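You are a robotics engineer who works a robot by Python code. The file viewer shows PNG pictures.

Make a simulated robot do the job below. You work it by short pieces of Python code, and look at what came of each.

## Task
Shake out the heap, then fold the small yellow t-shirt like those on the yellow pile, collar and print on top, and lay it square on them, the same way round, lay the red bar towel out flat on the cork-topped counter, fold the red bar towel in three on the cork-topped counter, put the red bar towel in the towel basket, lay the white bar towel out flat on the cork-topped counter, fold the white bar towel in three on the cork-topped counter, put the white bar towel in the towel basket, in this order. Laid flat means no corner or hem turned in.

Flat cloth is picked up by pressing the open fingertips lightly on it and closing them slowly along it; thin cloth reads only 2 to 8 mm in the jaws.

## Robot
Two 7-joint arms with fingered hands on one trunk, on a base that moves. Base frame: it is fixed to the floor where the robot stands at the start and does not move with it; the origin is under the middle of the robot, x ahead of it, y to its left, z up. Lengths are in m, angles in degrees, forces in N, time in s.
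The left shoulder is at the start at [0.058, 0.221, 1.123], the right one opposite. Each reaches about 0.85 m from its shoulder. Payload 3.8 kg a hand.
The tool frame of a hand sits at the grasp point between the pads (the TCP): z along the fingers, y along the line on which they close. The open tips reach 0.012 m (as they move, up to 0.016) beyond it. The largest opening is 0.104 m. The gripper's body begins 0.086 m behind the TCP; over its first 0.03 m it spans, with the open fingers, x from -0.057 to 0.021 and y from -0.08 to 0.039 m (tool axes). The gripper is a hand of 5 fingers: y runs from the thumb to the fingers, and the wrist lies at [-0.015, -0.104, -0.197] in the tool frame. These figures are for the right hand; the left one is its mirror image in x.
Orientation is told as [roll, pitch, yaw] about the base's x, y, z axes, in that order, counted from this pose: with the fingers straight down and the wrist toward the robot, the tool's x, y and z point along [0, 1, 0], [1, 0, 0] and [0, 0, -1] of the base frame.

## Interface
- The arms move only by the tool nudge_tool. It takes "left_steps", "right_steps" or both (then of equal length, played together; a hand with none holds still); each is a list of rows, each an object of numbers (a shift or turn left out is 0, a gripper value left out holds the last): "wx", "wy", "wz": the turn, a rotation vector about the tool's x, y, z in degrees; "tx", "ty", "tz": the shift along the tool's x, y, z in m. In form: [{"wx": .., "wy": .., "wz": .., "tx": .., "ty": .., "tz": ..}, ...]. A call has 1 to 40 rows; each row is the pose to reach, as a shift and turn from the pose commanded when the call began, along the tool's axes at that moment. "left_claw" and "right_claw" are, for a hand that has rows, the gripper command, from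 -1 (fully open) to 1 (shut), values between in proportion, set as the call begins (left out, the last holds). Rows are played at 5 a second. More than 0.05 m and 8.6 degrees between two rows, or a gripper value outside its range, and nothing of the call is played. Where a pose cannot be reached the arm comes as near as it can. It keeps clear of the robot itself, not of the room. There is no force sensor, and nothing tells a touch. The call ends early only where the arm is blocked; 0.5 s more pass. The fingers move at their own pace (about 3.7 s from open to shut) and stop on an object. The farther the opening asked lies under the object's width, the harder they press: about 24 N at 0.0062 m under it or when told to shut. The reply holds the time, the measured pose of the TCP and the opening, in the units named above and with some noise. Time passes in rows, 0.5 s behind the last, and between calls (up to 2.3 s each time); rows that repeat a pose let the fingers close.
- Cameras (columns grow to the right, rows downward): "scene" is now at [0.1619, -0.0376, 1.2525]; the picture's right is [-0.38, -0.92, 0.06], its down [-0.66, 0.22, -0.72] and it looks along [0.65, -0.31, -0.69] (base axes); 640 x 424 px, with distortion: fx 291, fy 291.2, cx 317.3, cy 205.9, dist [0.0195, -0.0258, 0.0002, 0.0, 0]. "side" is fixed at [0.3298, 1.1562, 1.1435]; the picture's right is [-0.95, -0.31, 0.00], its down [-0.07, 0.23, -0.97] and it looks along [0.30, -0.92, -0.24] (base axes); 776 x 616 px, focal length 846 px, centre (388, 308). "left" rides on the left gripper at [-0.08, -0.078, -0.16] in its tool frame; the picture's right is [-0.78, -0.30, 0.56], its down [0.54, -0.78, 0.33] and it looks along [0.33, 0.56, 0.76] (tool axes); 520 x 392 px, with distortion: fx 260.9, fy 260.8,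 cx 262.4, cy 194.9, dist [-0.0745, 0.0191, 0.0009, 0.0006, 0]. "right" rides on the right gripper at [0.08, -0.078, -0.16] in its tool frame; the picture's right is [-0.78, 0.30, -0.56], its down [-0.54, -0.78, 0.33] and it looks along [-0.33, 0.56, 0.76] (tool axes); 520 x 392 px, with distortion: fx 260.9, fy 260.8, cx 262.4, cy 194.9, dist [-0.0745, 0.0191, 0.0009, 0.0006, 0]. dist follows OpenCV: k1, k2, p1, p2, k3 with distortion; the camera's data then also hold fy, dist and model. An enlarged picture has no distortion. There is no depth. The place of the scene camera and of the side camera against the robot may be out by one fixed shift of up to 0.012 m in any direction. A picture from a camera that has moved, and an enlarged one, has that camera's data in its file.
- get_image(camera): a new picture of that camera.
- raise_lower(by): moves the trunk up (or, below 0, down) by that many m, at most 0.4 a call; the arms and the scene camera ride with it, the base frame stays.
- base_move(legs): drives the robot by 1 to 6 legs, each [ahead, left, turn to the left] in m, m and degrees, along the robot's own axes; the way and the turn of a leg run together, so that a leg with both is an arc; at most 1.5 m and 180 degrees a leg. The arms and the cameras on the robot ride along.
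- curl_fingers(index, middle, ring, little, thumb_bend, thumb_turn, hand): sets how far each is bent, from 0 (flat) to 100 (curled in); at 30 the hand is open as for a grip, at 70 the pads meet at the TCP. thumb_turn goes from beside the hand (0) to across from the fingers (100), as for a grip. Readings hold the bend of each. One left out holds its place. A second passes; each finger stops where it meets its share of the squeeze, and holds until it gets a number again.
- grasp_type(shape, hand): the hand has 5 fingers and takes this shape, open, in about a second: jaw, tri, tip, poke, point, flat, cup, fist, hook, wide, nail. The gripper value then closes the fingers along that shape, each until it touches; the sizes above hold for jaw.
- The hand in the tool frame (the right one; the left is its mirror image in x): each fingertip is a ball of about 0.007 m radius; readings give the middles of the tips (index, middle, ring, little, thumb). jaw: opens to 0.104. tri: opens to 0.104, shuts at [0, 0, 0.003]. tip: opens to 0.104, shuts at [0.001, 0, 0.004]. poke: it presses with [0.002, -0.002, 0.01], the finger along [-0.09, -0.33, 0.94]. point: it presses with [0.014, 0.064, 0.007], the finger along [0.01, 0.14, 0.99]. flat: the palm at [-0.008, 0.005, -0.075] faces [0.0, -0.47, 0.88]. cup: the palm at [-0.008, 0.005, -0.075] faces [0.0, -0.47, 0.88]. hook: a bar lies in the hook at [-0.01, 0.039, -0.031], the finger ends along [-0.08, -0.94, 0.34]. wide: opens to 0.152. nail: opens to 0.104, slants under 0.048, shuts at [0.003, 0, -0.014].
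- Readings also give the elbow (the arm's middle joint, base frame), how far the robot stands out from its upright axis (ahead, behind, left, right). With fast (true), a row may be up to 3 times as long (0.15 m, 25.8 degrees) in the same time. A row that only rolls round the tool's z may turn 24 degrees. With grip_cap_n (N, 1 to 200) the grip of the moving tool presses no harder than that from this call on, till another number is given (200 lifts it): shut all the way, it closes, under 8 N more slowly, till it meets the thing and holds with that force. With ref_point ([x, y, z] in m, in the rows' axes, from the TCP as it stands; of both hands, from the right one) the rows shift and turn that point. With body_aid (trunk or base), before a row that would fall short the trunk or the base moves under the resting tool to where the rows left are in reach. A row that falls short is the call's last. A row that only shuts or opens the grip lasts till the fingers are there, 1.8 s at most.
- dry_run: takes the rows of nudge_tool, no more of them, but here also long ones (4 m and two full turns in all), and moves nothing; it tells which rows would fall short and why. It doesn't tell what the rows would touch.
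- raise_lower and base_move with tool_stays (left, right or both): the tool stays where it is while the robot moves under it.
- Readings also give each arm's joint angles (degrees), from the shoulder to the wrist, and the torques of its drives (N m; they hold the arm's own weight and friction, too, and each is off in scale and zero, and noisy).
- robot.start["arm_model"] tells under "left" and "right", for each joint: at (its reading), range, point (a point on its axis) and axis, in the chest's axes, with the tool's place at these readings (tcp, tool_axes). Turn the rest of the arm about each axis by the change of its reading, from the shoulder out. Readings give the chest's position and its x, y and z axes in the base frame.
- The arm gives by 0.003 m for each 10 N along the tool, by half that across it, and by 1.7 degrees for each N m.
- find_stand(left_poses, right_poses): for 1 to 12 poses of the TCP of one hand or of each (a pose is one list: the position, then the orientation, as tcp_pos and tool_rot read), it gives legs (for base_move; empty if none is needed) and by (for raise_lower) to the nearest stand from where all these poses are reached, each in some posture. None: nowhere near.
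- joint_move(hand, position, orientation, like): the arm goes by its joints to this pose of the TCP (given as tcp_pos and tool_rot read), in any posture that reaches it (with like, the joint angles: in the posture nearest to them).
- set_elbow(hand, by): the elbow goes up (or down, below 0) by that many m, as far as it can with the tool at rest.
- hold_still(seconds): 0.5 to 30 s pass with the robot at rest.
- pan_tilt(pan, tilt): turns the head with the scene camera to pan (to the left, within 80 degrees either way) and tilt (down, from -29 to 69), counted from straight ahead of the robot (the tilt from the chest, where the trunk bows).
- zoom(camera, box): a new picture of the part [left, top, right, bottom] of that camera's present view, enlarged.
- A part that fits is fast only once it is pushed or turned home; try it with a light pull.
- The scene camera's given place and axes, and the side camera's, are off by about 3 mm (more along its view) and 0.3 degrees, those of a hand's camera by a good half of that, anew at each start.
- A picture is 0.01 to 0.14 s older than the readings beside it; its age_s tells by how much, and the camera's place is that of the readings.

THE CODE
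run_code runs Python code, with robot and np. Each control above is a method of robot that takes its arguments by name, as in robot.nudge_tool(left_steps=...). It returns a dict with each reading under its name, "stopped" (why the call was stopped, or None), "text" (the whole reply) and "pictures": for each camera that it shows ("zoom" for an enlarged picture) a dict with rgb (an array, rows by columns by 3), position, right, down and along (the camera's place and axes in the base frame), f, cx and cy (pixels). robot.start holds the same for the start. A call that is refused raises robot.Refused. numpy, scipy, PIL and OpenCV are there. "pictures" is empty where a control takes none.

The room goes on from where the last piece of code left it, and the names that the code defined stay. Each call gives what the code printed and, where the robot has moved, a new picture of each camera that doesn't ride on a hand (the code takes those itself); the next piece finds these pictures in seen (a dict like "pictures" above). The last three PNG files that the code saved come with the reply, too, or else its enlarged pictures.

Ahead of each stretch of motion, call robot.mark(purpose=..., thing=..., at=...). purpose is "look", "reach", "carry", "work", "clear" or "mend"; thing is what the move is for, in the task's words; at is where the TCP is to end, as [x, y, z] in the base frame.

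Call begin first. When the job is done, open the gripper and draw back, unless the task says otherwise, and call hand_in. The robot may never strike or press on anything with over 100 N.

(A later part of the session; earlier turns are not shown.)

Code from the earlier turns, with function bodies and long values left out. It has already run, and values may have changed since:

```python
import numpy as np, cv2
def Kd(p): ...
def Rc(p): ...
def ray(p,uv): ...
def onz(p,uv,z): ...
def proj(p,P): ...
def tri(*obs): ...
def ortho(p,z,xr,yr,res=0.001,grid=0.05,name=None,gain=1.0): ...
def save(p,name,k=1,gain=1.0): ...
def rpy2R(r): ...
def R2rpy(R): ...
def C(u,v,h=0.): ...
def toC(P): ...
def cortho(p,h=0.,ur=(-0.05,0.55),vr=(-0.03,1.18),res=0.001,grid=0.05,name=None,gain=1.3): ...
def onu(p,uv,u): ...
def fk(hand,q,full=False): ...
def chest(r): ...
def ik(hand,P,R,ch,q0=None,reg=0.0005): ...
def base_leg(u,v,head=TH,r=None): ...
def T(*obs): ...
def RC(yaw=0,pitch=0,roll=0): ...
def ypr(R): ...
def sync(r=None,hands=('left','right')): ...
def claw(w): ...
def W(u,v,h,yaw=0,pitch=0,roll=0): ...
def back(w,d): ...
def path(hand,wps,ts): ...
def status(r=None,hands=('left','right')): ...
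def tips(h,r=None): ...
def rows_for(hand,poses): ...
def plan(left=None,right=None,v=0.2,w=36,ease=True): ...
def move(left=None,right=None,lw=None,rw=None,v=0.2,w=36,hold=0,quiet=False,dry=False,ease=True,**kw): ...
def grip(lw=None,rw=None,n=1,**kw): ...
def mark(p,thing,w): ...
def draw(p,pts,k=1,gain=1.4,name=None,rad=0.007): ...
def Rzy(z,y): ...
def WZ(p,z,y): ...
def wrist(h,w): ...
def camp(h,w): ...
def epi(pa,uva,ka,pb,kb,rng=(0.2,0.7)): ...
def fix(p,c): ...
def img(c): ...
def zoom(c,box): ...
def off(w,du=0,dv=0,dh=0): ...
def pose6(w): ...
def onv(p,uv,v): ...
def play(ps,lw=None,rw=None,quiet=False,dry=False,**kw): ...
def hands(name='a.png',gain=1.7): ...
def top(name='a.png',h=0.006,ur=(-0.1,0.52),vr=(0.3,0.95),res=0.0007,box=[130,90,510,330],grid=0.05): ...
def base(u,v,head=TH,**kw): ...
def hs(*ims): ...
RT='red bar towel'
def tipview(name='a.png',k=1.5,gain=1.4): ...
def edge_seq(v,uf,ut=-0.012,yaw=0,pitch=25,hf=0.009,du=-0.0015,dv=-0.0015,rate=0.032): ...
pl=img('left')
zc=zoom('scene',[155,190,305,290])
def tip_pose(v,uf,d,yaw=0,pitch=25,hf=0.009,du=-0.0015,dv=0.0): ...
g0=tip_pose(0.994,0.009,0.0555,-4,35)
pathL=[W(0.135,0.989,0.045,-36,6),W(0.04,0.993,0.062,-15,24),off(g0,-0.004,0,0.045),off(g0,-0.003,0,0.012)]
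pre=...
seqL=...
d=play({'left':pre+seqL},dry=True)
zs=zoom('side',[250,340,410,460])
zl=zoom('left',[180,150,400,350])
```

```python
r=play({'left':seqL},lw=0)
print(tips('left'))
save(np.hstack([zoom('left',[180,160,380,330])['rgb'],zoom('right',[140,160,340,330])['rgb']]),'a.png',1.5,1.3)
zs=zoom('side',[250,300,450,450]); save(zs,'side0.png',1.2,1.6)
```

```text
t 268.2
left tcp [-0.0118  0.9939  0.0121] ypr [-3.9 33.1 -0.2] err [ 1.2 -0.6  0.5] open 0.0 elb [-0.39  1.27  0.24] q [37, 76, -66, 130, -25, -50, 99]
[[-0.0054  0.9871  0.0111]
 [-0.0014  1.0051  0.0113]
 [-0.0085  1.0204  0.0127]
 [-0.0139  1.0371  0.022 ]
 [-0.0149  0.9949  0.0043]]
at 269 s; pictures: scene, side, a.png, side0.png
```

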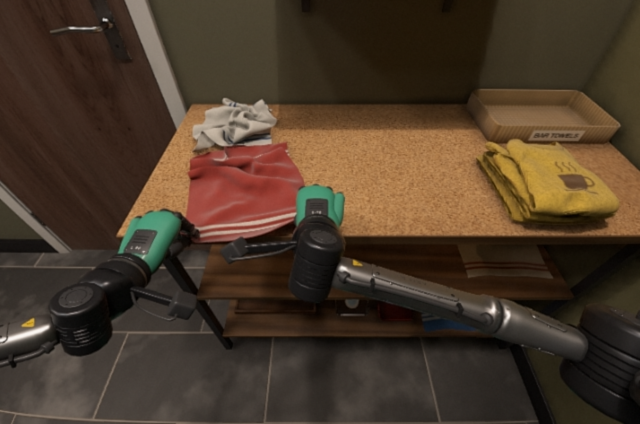

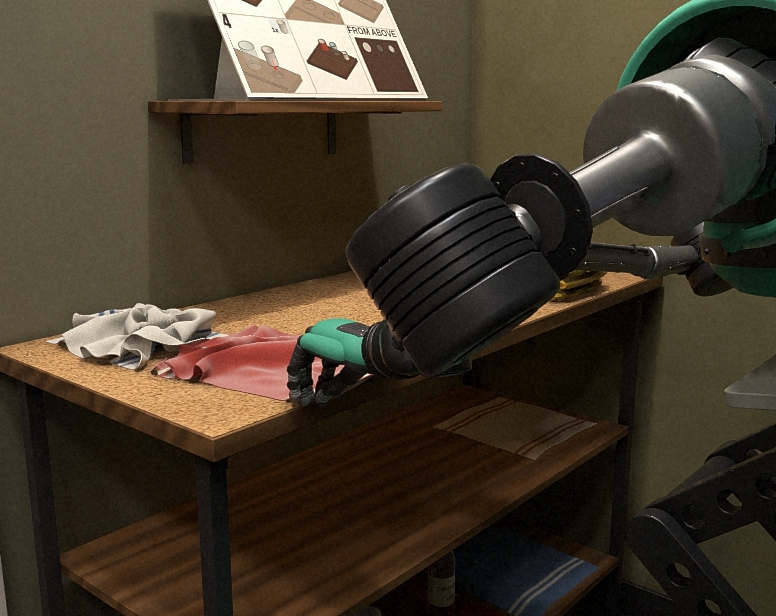

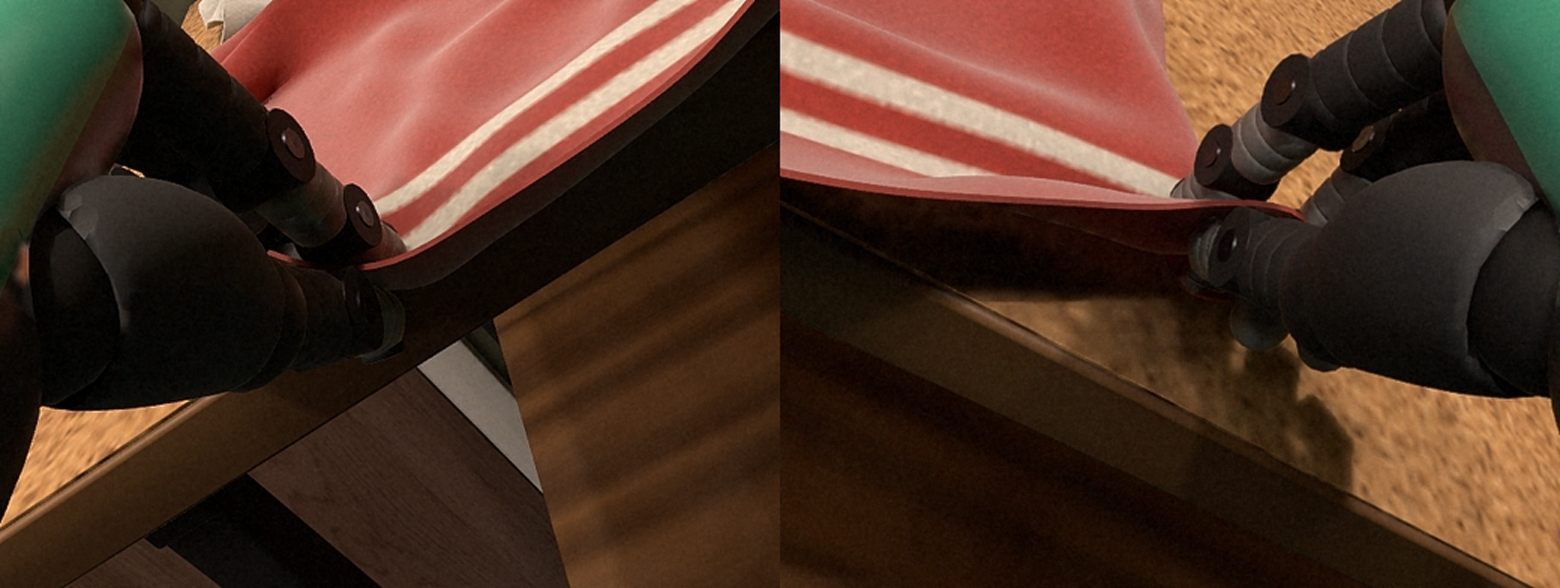

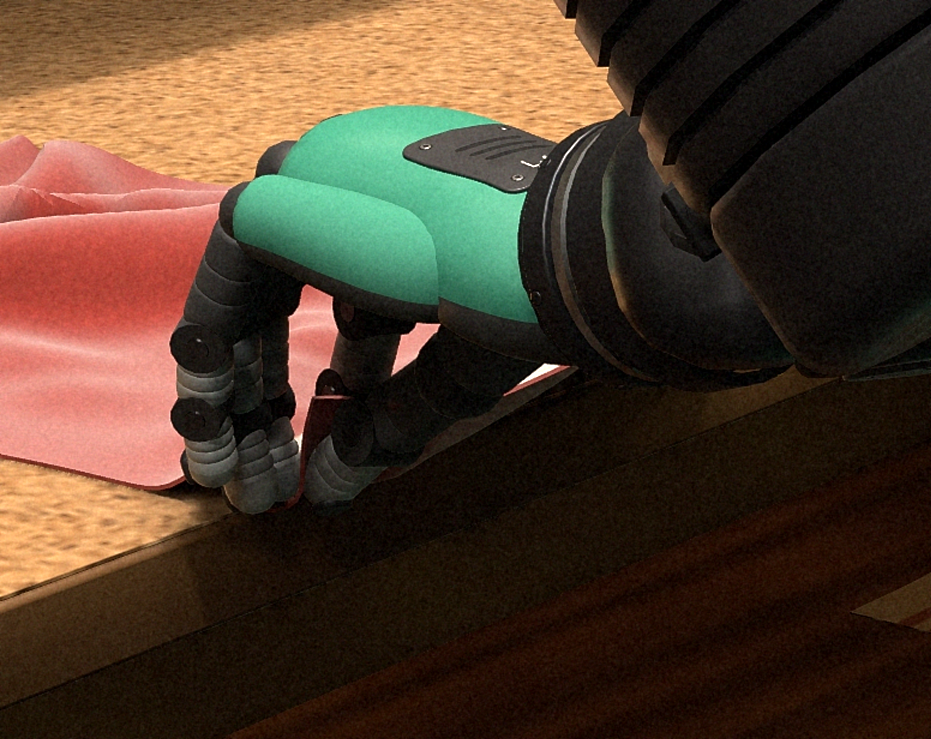

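```python
SEP=0.213
def two(u,v,h,pitch,yaw=6,sep=None,dvl=0):
    s=(sep or SEP)/2
    return W(u,v+s+dvl,h,-yaw,pitch),W(u,v-s,h,yaw,pitch)
def twop(lst):
    a=[two(*x) for x in lst]; return dict(left=[x[0] for x in a],right=[x[1] for x in a])
for pe,ue in ((25,-0.025),(35,-0.025),(15,-0.03)):
    pp=twop([(0.015,0.885,0.10,28,4),(0.015,0.83,0.27,pe),(0.0,0.74,0.40,pe),(ue,0.70,0.435,pe)])
    d=move(**pp,v=0.2,dry=True); print(pe,d['text'][:330].split('\n')[0])
```

```text
dry 14 rows: every row is in reach
left 
25 every row is in reach
dry 14 rows: every row is in reach
left 
35 every row is in reach
dry 14 rows: every row is in reach
left 
15 every row is in reach
at 269 s; pictures: scene, side
```

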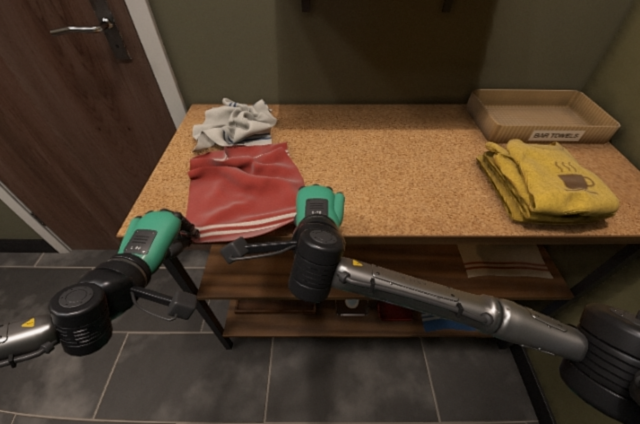

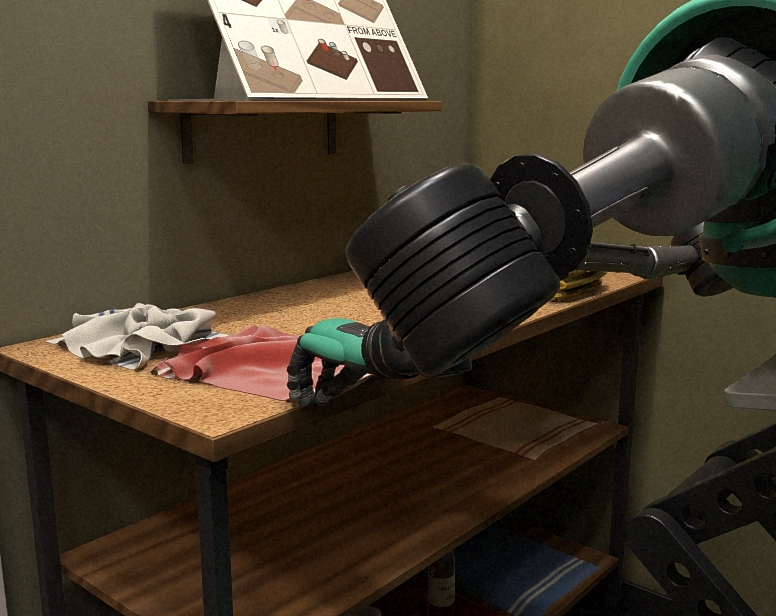

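```python
pp=twop([(0.015,0.885,0.10,28,4),(0.015,0.835,0.27,28),(0.0,0.745,0.39,28),(-0.025,0.70,0.42,28)])
mark('work',RT,pp['right'][-1])
r=move(**pp,v=0.22,hold=2)
zs=zoom('side',[250,20,650,400]); save(zs,'side0.png',1.4,1.4)
pc=img('scene'); save(pc,'sc.png',2,1.2)
```

```text
t 272.0
left tcp [-0.0233  0.8062  0.4193] ypr [-5.8 28.   0.2] err [ 1.5 -1.  -0.7] open 0.0 elb [-0.18  1.11  0.36] q [104, 30, -52, 121, 47, -106, 62]
right tcp [-0.0234  0.5932  0.4188] ypr [ 6.2 28.1  0. ] err [ 1.4 -0.9 -1.2] open 0.0 elb [-0.24  0.34  0.3 ] q [86, 47, -28, 128, 53, -102, 45]
at 273 s; pictures: scene, side, side0.png, sc.png
```

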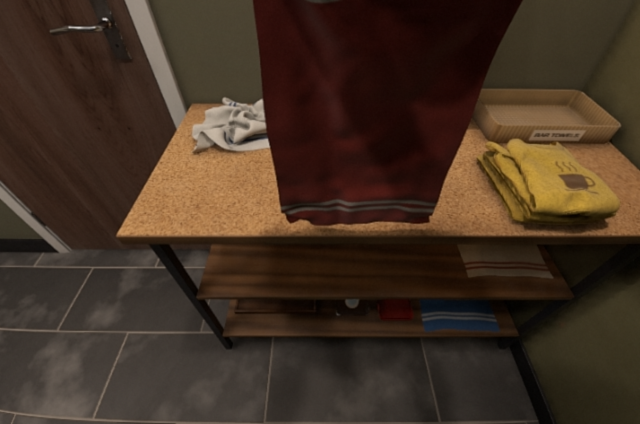

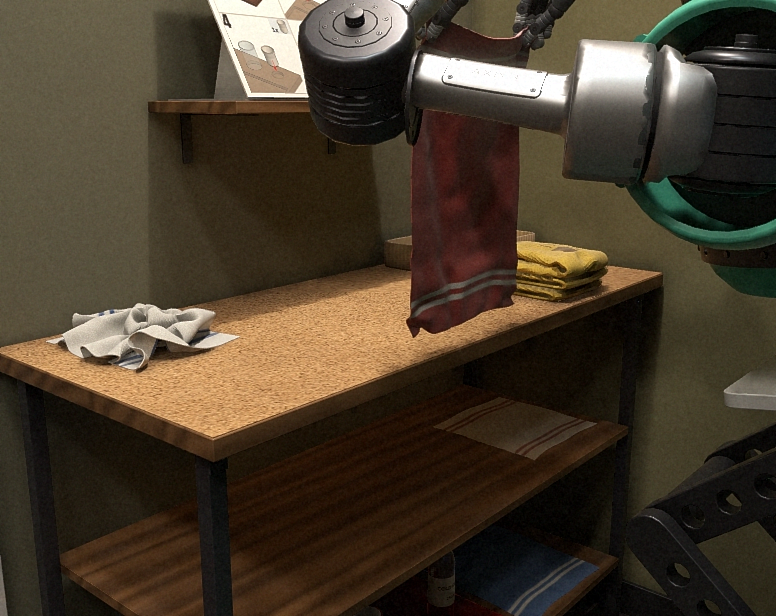

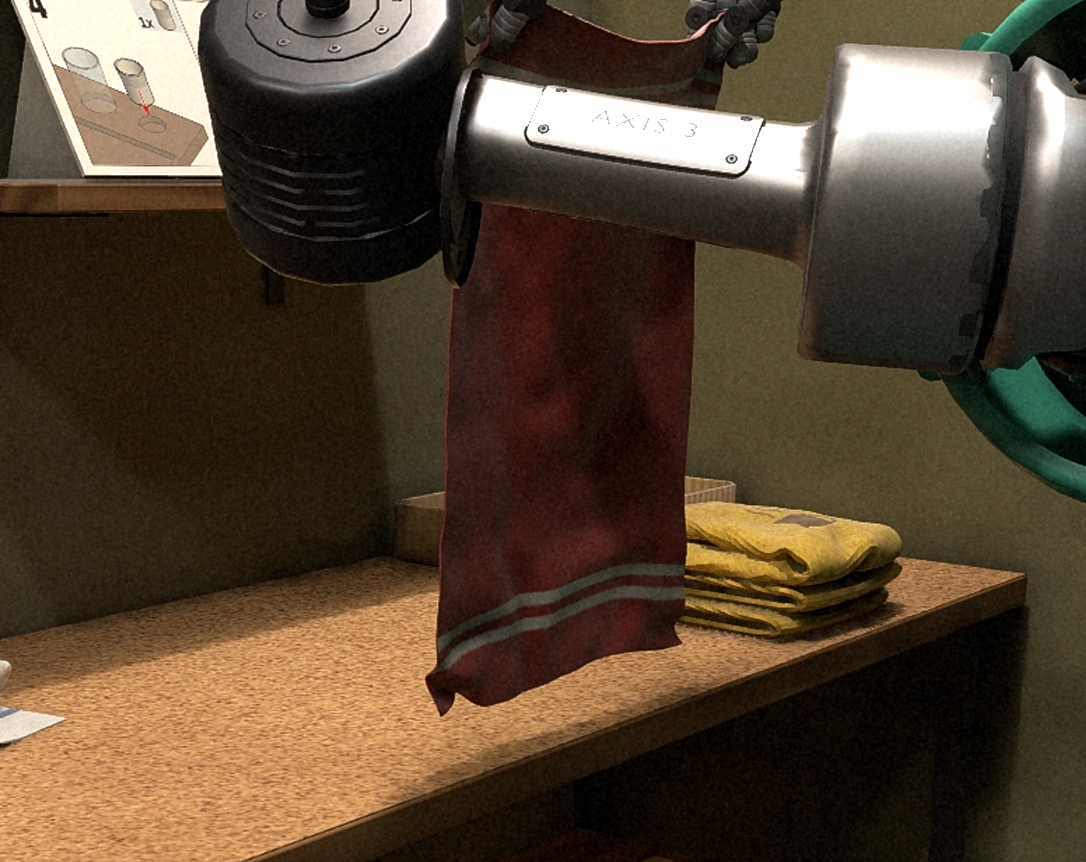

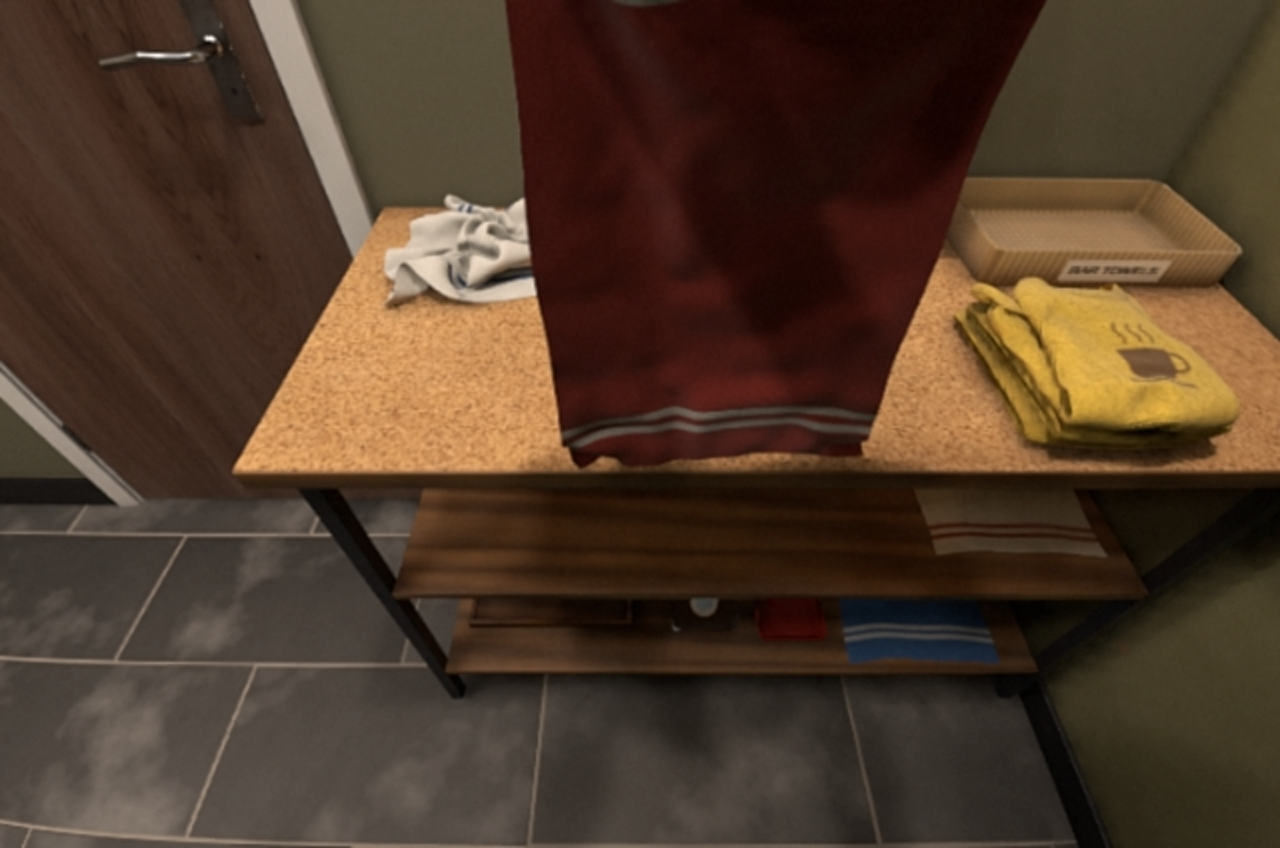

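```python
zs=zoom('side',[395,255,535,355]); save(zs,'side0.png',1.3,2.0)
zc=zoom('scene',[265,170,455,260]); save(zc,'sc.png',1.8,2.0)
```

```text
at 275 s; pictures: side0.png, sc.png
```

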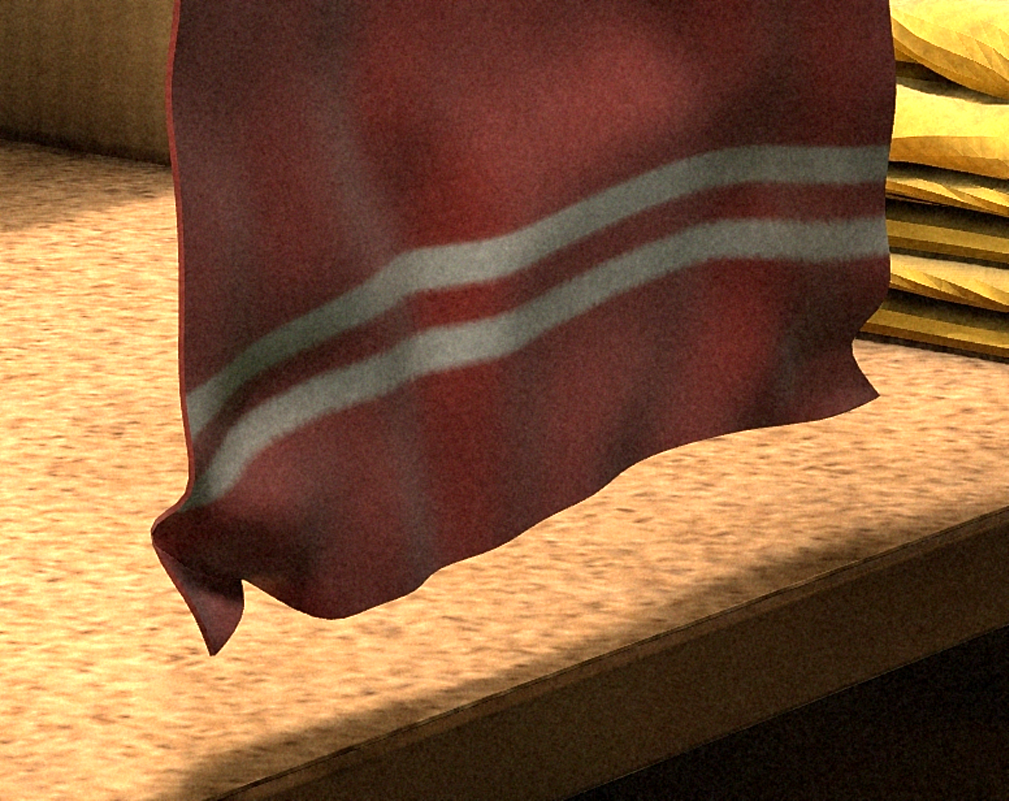

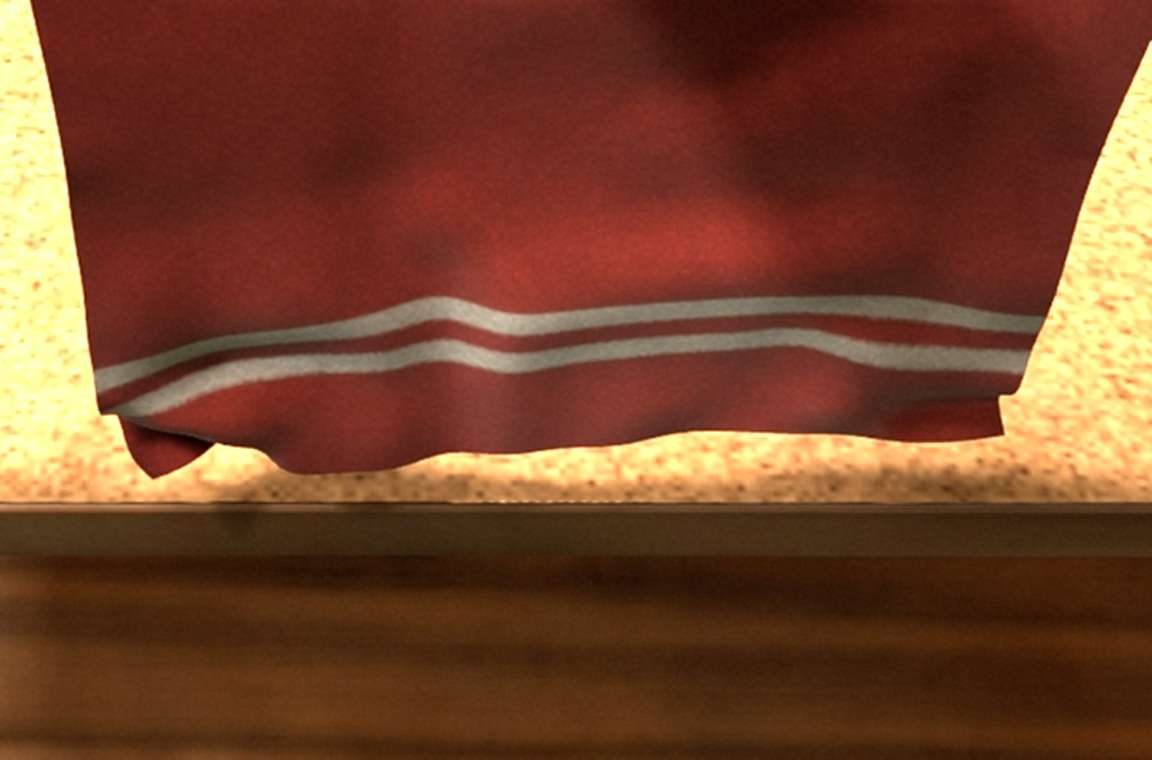

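```python
print('BL',T((zs,(212,656),1.3),(zc,(155,478),1.8)))
print('BR',T((zs,(879,396),1.3),(zc,(1004,434),1.8)))
print('stripe L top',T((zs,(184,392),1.3),(zc,(95,369),1.8)))
print('stripe R top',T((zs,(889,146),1.3),(zc,(1043,318),1.8)))
print('stripe R bottom',T((zs,(889,254),1.3),(zc,(1025,374),1.8)))
print('mid',T((zs,(405,254),1.3),(zc,(440,296),1.8)))
```

```text
BL (array([-0.0175,  0.8155,  0.0381]), [0.001, 0.001])
BR (array([2.000e-04, 5.626e-01, 3.770e-02]), [0.0002, 0.0002])
stripe L top (array([-0.0206,  0.828 ,  0.0902]), [0.0009, 0.0009])
stripe R top (array([-0.0042,  0.5691,  0.0937]), [0.0001, 0.0001])
stripe R bottom (array([-0.0039,  0.5671,  0.07  ]), [0.0, 0.0])
mid (array([3.000e-04, 7.344e-01, 9.710e-02]), [0.0007, 0.0007])
at 275 s; pictures: none, as the robot has not moved
```

```python
pp=twop([(-0.05,0.70,0.39,24),(-0.045,0.70,0.27,14),(0.0,0.70,0.165,8),(0.08,0.70,0.095,6),(0.16,0.70,0.062,6)])
d=move(**pp,v=0.2,dry=True); print(d['text'][:330].split('\n')[0])
assert 'every row' in d['text']
mark('work',RT,W(0.405,0.5935,0.015))
r=move(**pp,v=[0.12,0.2,0.2,0.18,0.15])
zs=zoom('side',[200,200,600,560]); save(zs,'side0.png',1.2,1.3)
```

```text
dry 13 rows: every row is in reach
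left 
every row is in reach
t 278.9
left tcp [0.1611 0.8065 0.061 ] ypr [-6.1  6.1 -0.1] err [ 1.  -0.5 -1. ] open 0.0 elb [-0.18  1.08  0.25] q [83, 25, -80, 80, 40, -63, 56]
right tcp [0.161  0.5939 0.0605] ypr [5.9 5.9 0.1] err [ 1.1 -0.  -1.5] open 0.0 elb [-0.23  0.39  0.2 ] q [64, 37, -52, 87, 38, -65, 34]
at 279 s; pictures: scene, side, side0.png
```

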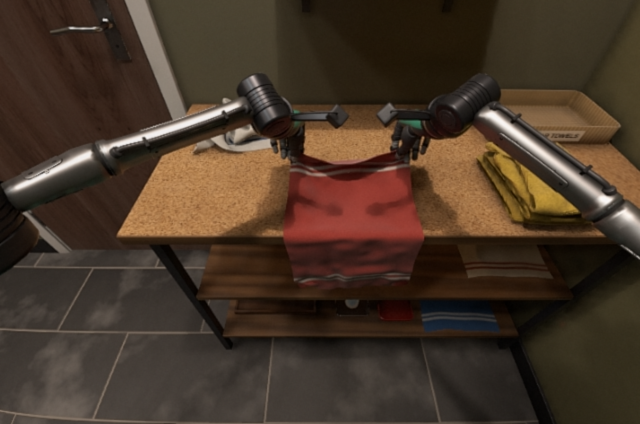

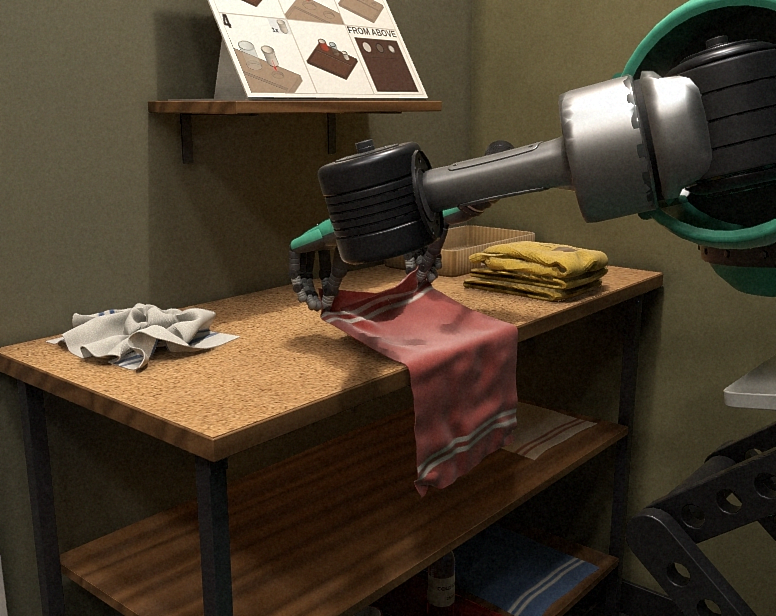

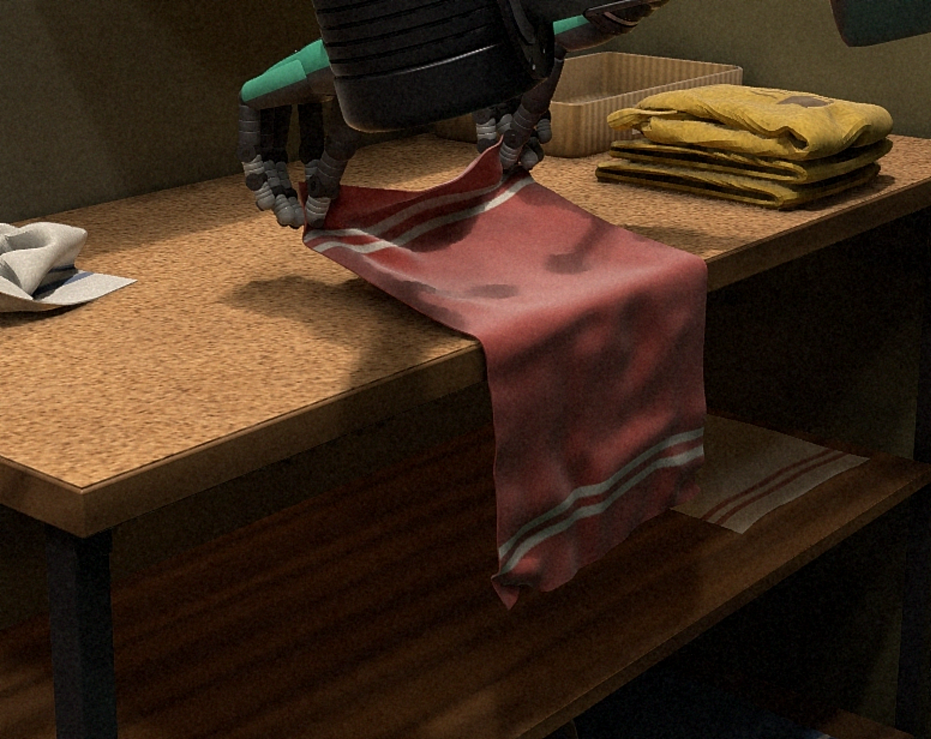

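```python
r=base(-0.333,0.7703)
zs=zoom('side',[150,220,550,460]); save(zs,'side0.png',1.4,1.3)
p=top('a.png',h=0.003,ur=(-0.08,0.52),vr=(0.45,0.95),res=0.0006,box=[200,100,520,350])
```

```text
leg [0.165, -0.0002, -0.1] stopped None base [-0.3391  0.7661] -22.9
left tcp [0.3259 0.8043 0.0606] ypr [-6.3  6.1 -0.1] err [0. 0. 0.] open 0.0 elb [-0.01  1.08  0.25] q [83, 24, -80, 80, 40, -63, 56]
right tcp [0.3249 0.5919 0.0601] ypr [5.8 6.  0.1] err [0. 0. 0.] open 0.0 elb [-0.07  0.39  0.2 ] q [64, 37, -52, 87, 38, -65, 34]
at 282 s; pictures: scene, side, side0.png, a.png
```

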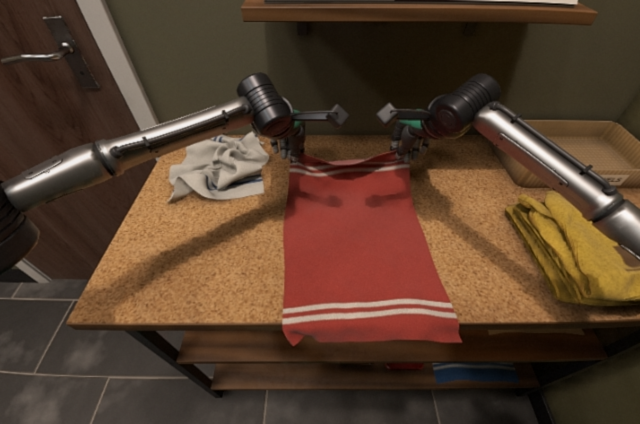

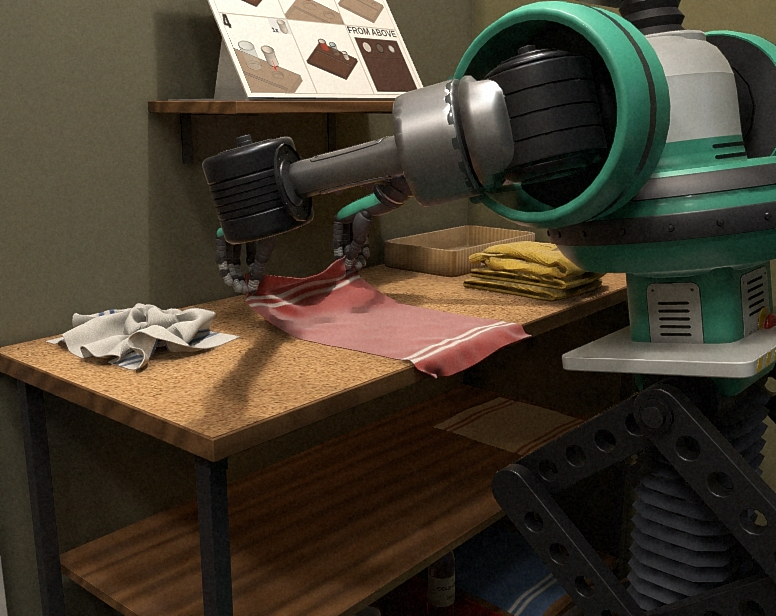

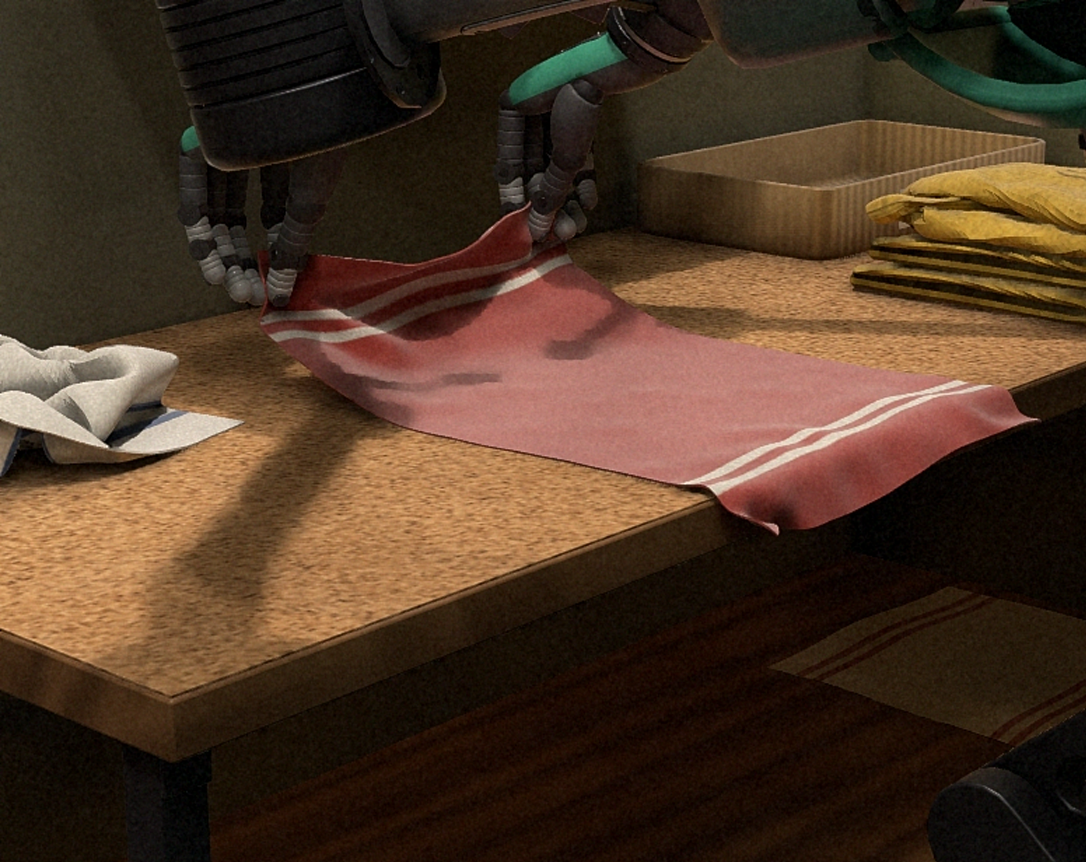

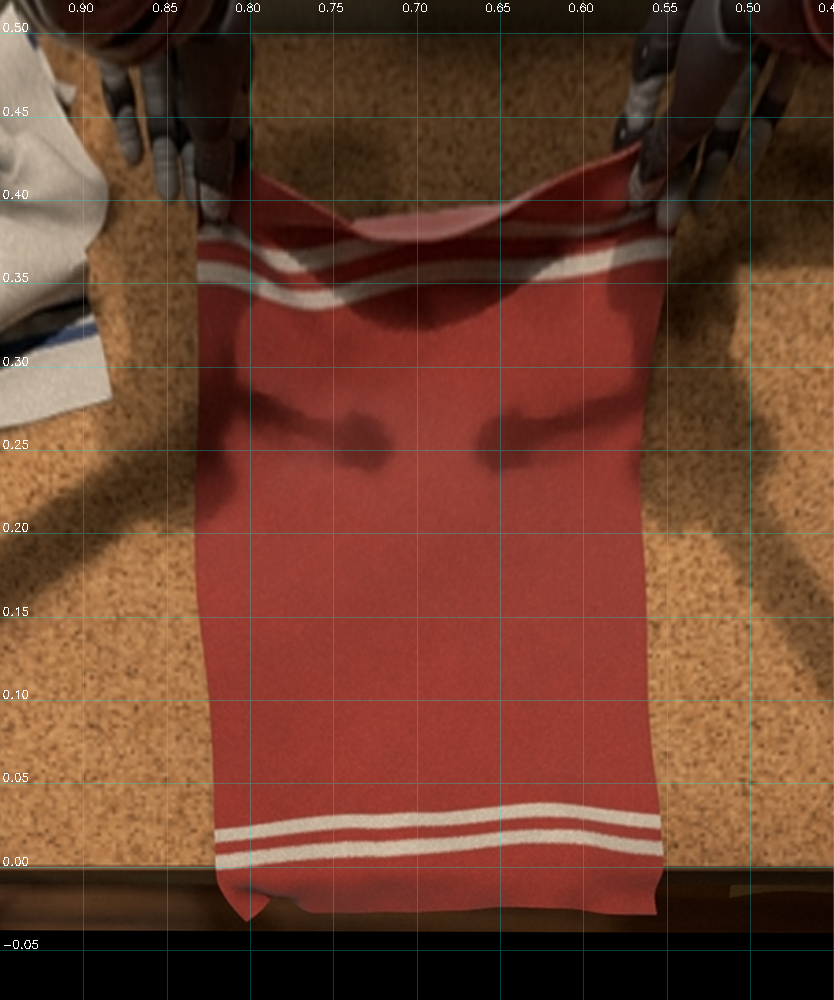

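```python
pathL=[W(0.365,0.8085,0.036,-5,4),W(0.391,0.8115,0.0165,-4,2)]
pathR=[W(0.360,0.5875,0.036,5,4),W(0.383,0.5845,0.0165,4,2)]
d=move(left=pathL,right=pathR,v=0.08,dry=True); print(d['text'][:330].split('\n')[0])
assert 'every row' in d['text']
r=move(left=pathL,right=pathR,v=0.07)
print(tips('left'),tips('right'))
zs=zoom('side',[170,220,420,380]); save(zs,'side0.png',1.4,1.6)
p=top('a.png',h=0.003,ur=(-0.08,0.52),vr=(0.45,0.95),res=0.0006,box=[200,100,520,350])
hands('b.png')
```

```text
dry 6 rows: every row is in reach
left 
every row is in reach
t 283.6
left tcp [0.3892 0.809  0.0193] ypr [-4.3  2.3 -0.3] err [-2.6 -1.6  2.8] open 0.0 elb [0.   1.01 0.25] q [83, 9, -78, 47, 47, -54, 42]
right tcp [0.3812 0.5878 0.0179] ypr [4.3 1.8 0.3] err [-0.3  3.7  1.4] open 0.0 elb [-0.04  0.45  0.2 ] q [70, 24, -53, 60, 40, -58, 25]
[[0.3941 0.8023 0.0149]
 [0.3944 0.8229 0.0146]
 [0.392  0.8359 0.0193]
 [0.3932 0.8518 0.0303]
 [0.3869 0.8122 0.0165]] [[0.3945 0.6008 0.0126]
 [0.3776 0.5776 0.0176]
 [0.3825 0.5599 0.0169]
 [0.3863 0.5454 0.0305]
 [0.387  0.5914 0.017 ]]
at 284 s; pictures: scene, side, side0.png, a.png, b.png
```

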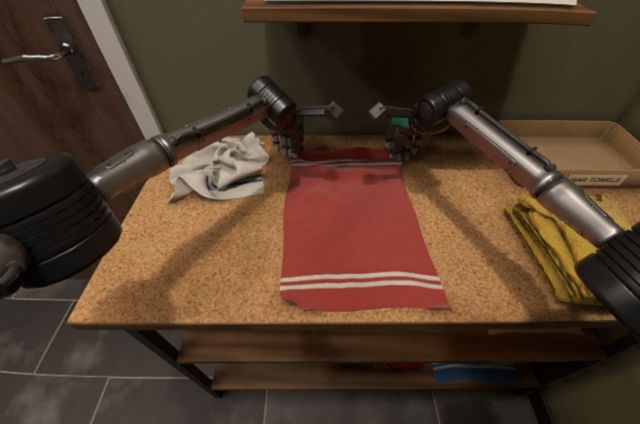

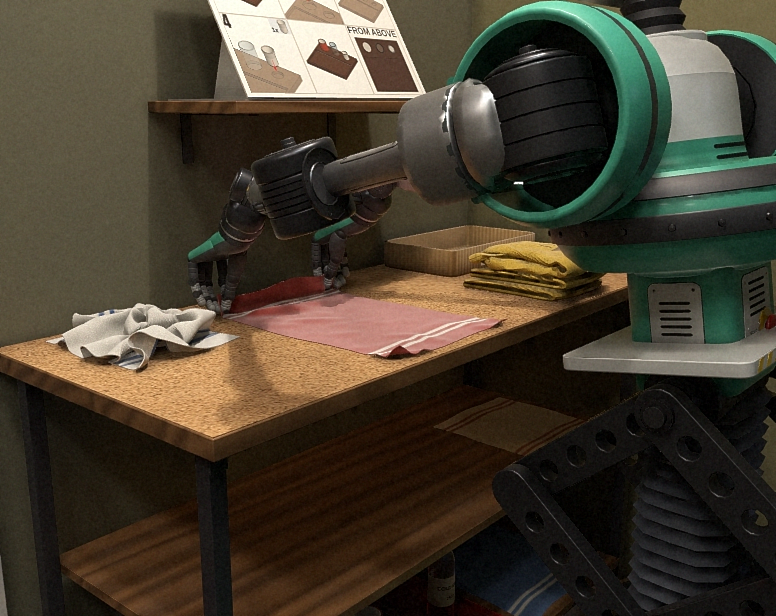

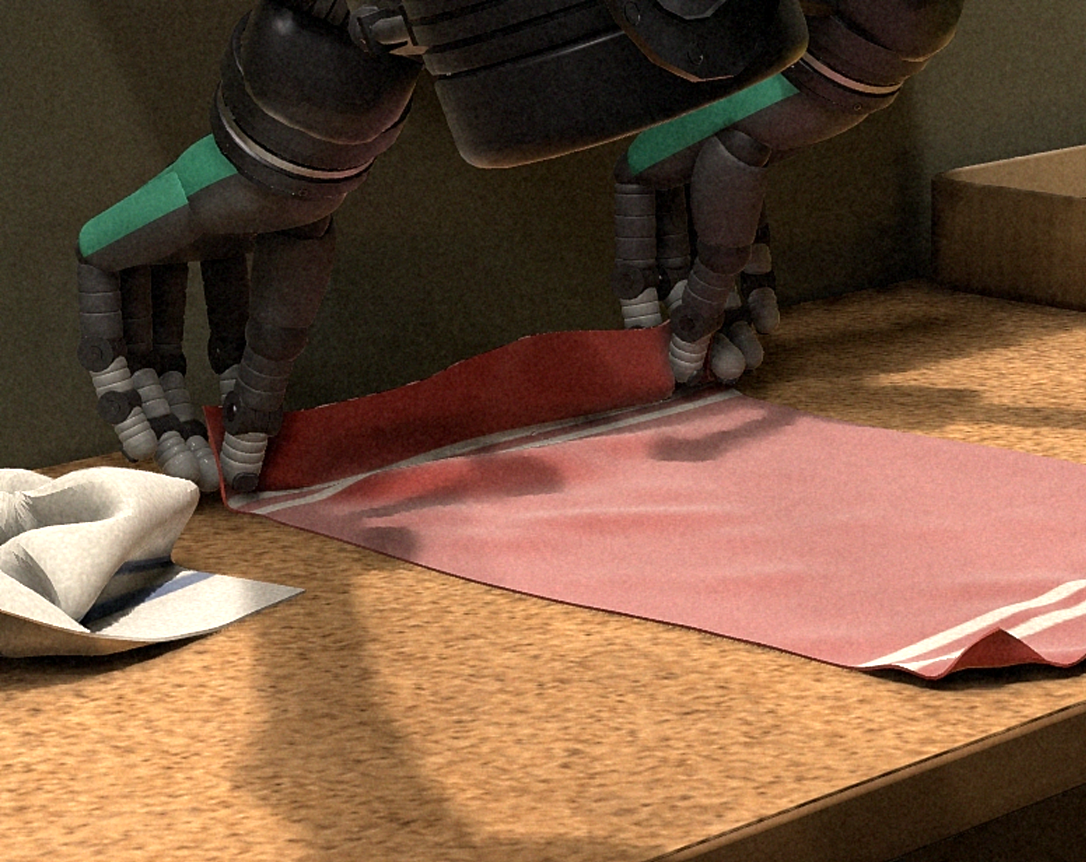

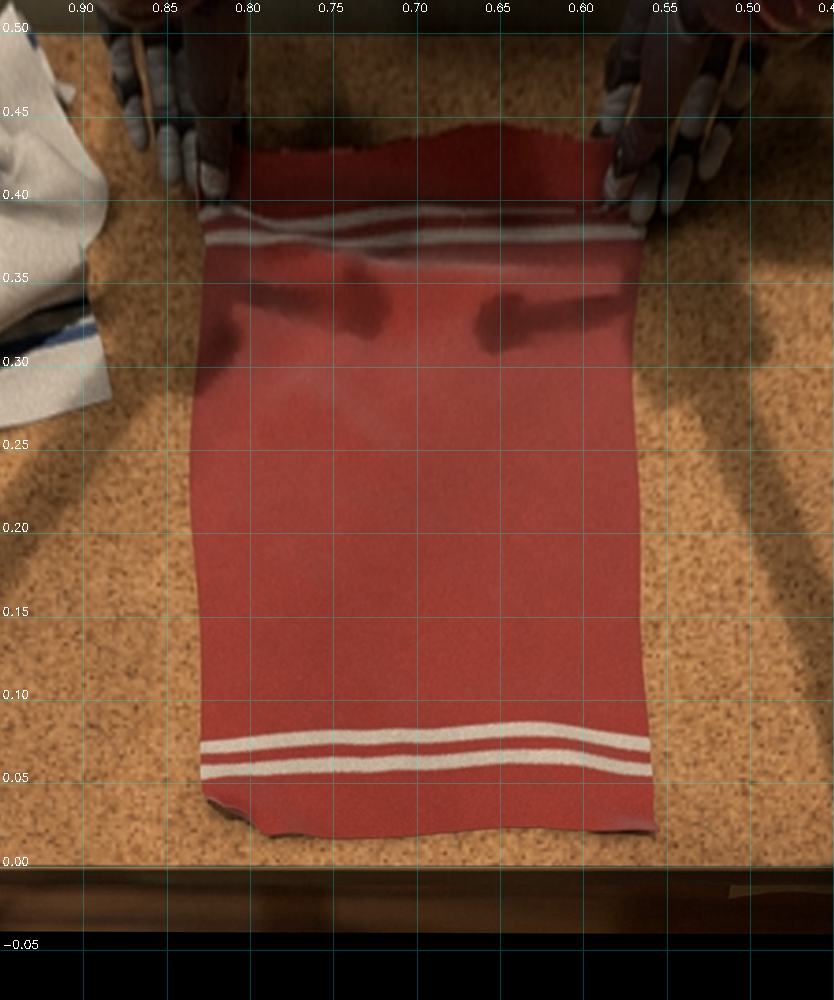

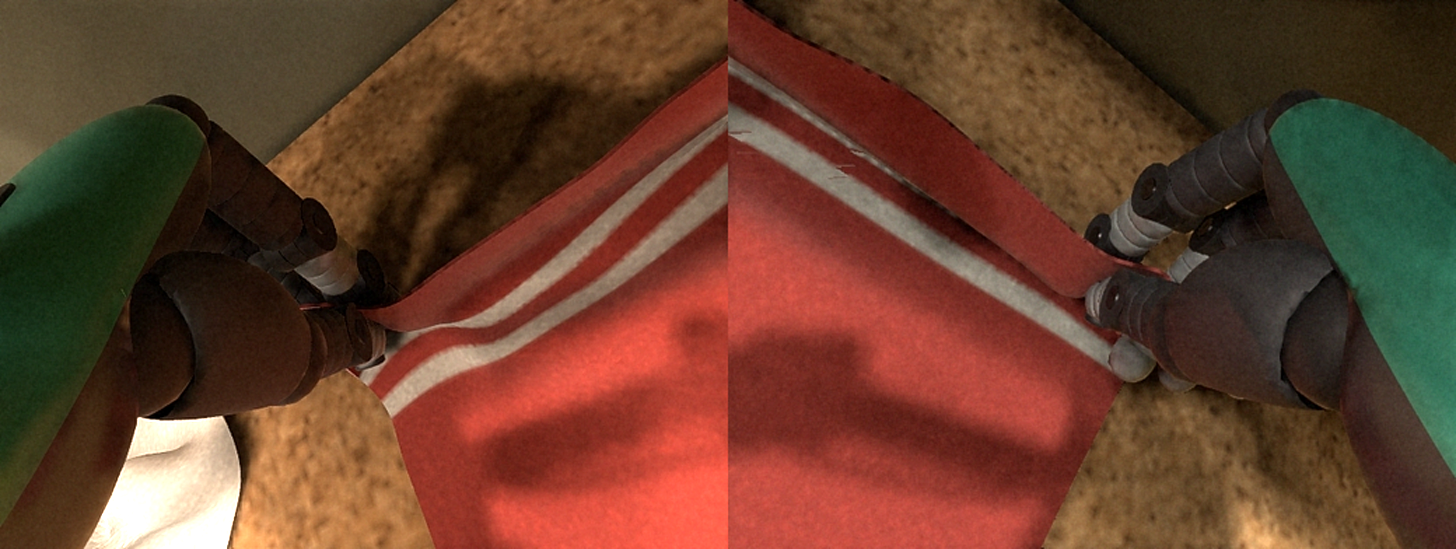

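```python
def thumb_pose(v,ut,ht,d,yaw,pitch):
    c,s=np.cos(np.radians(pitch)),np.sin(np.radians(pitch)); cy=np.cos(np.radians(yaw)); sy=np.sin(np.radians(yaw))
    f=d/2*c-0.0035*s
    return W(ut+f*cy,v+f*sy,ht+d/2*s+0.0035*c,yaw,pitch)
def sweep(v,u0,u1,yaw,h=0.0138,p0=2,p1=19,dmax=0.05):
    fr=[0,0.04,0.16,0.34,0.56,0.78,0.94,1.0]; hs_=[h+0.001,h,h,h,h,h,h+0.001,h+0.006]
    return [thumb_pose(v,u0+(u1-u0)*f,hh,min(dmax,0.016+0.0064*(i+0.7)),yaw,p0+(p1-p0)*(i+1)/8) for i,(f,hh) in enumerate(zip(fr,hs_))]
sL=sweep(0.807,0.382,0.424,-4); sR=sweep(0.590,0.376,0.424,4)
sL+=[off(sL[-1],-0.002,0,0.016),off(sL[-1],-0.012,0.003,0.04),off(sL[-1],-0.035,0.01,0.06)]
sR+=[off(sR[-1],-0.002,0,0.016),off(sR[-1],-0.012,-0.003,0.04),off(sR[-1],-0.035,-0.01,0.06)]
d=play({'left':sL,'right':sR},dry=True); print(d['text'][:330].split('\n')[0])
assert 'every row' in d['text']
mark('clear',RT,sR[-1])
r=play({'left':sL,'right':sR},lw=0.035,rw=0.035)
zs=zoom('side',[170,240,530,390]); save(zs,'side0.png',1.6,1.6)
p=top('a.png',h=0.003,ur=(-0.08,0.52),vr=(0.45,0.95),res=0.0006,box=[200,100,520,350])
hands('b.png')
```

```text
dry 11 rows: every row is in reach
left 
every row is in reach
t 286.5
left tcp [0.4104 0.815  0.0914] ypr [-4.  19.2  0.1] err [-1.2  0.1  0.2] open 0.0366 elb [-0.    1.05  0.26] q [86, 19, -80, 65, 31, -51, 59]
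right tcp [0.4114 0.5813 0.0912] ypr [ 4.1 18.9  0.2] err [-0.2 -0.2 -0. ] open 0.0347 elb [-0.05  0.42  0.2 ] q [69, 30, -52, 72, 31, -50, 33]
at 286 s; pictures: scene, side, side0.png, a.png, b.png
```

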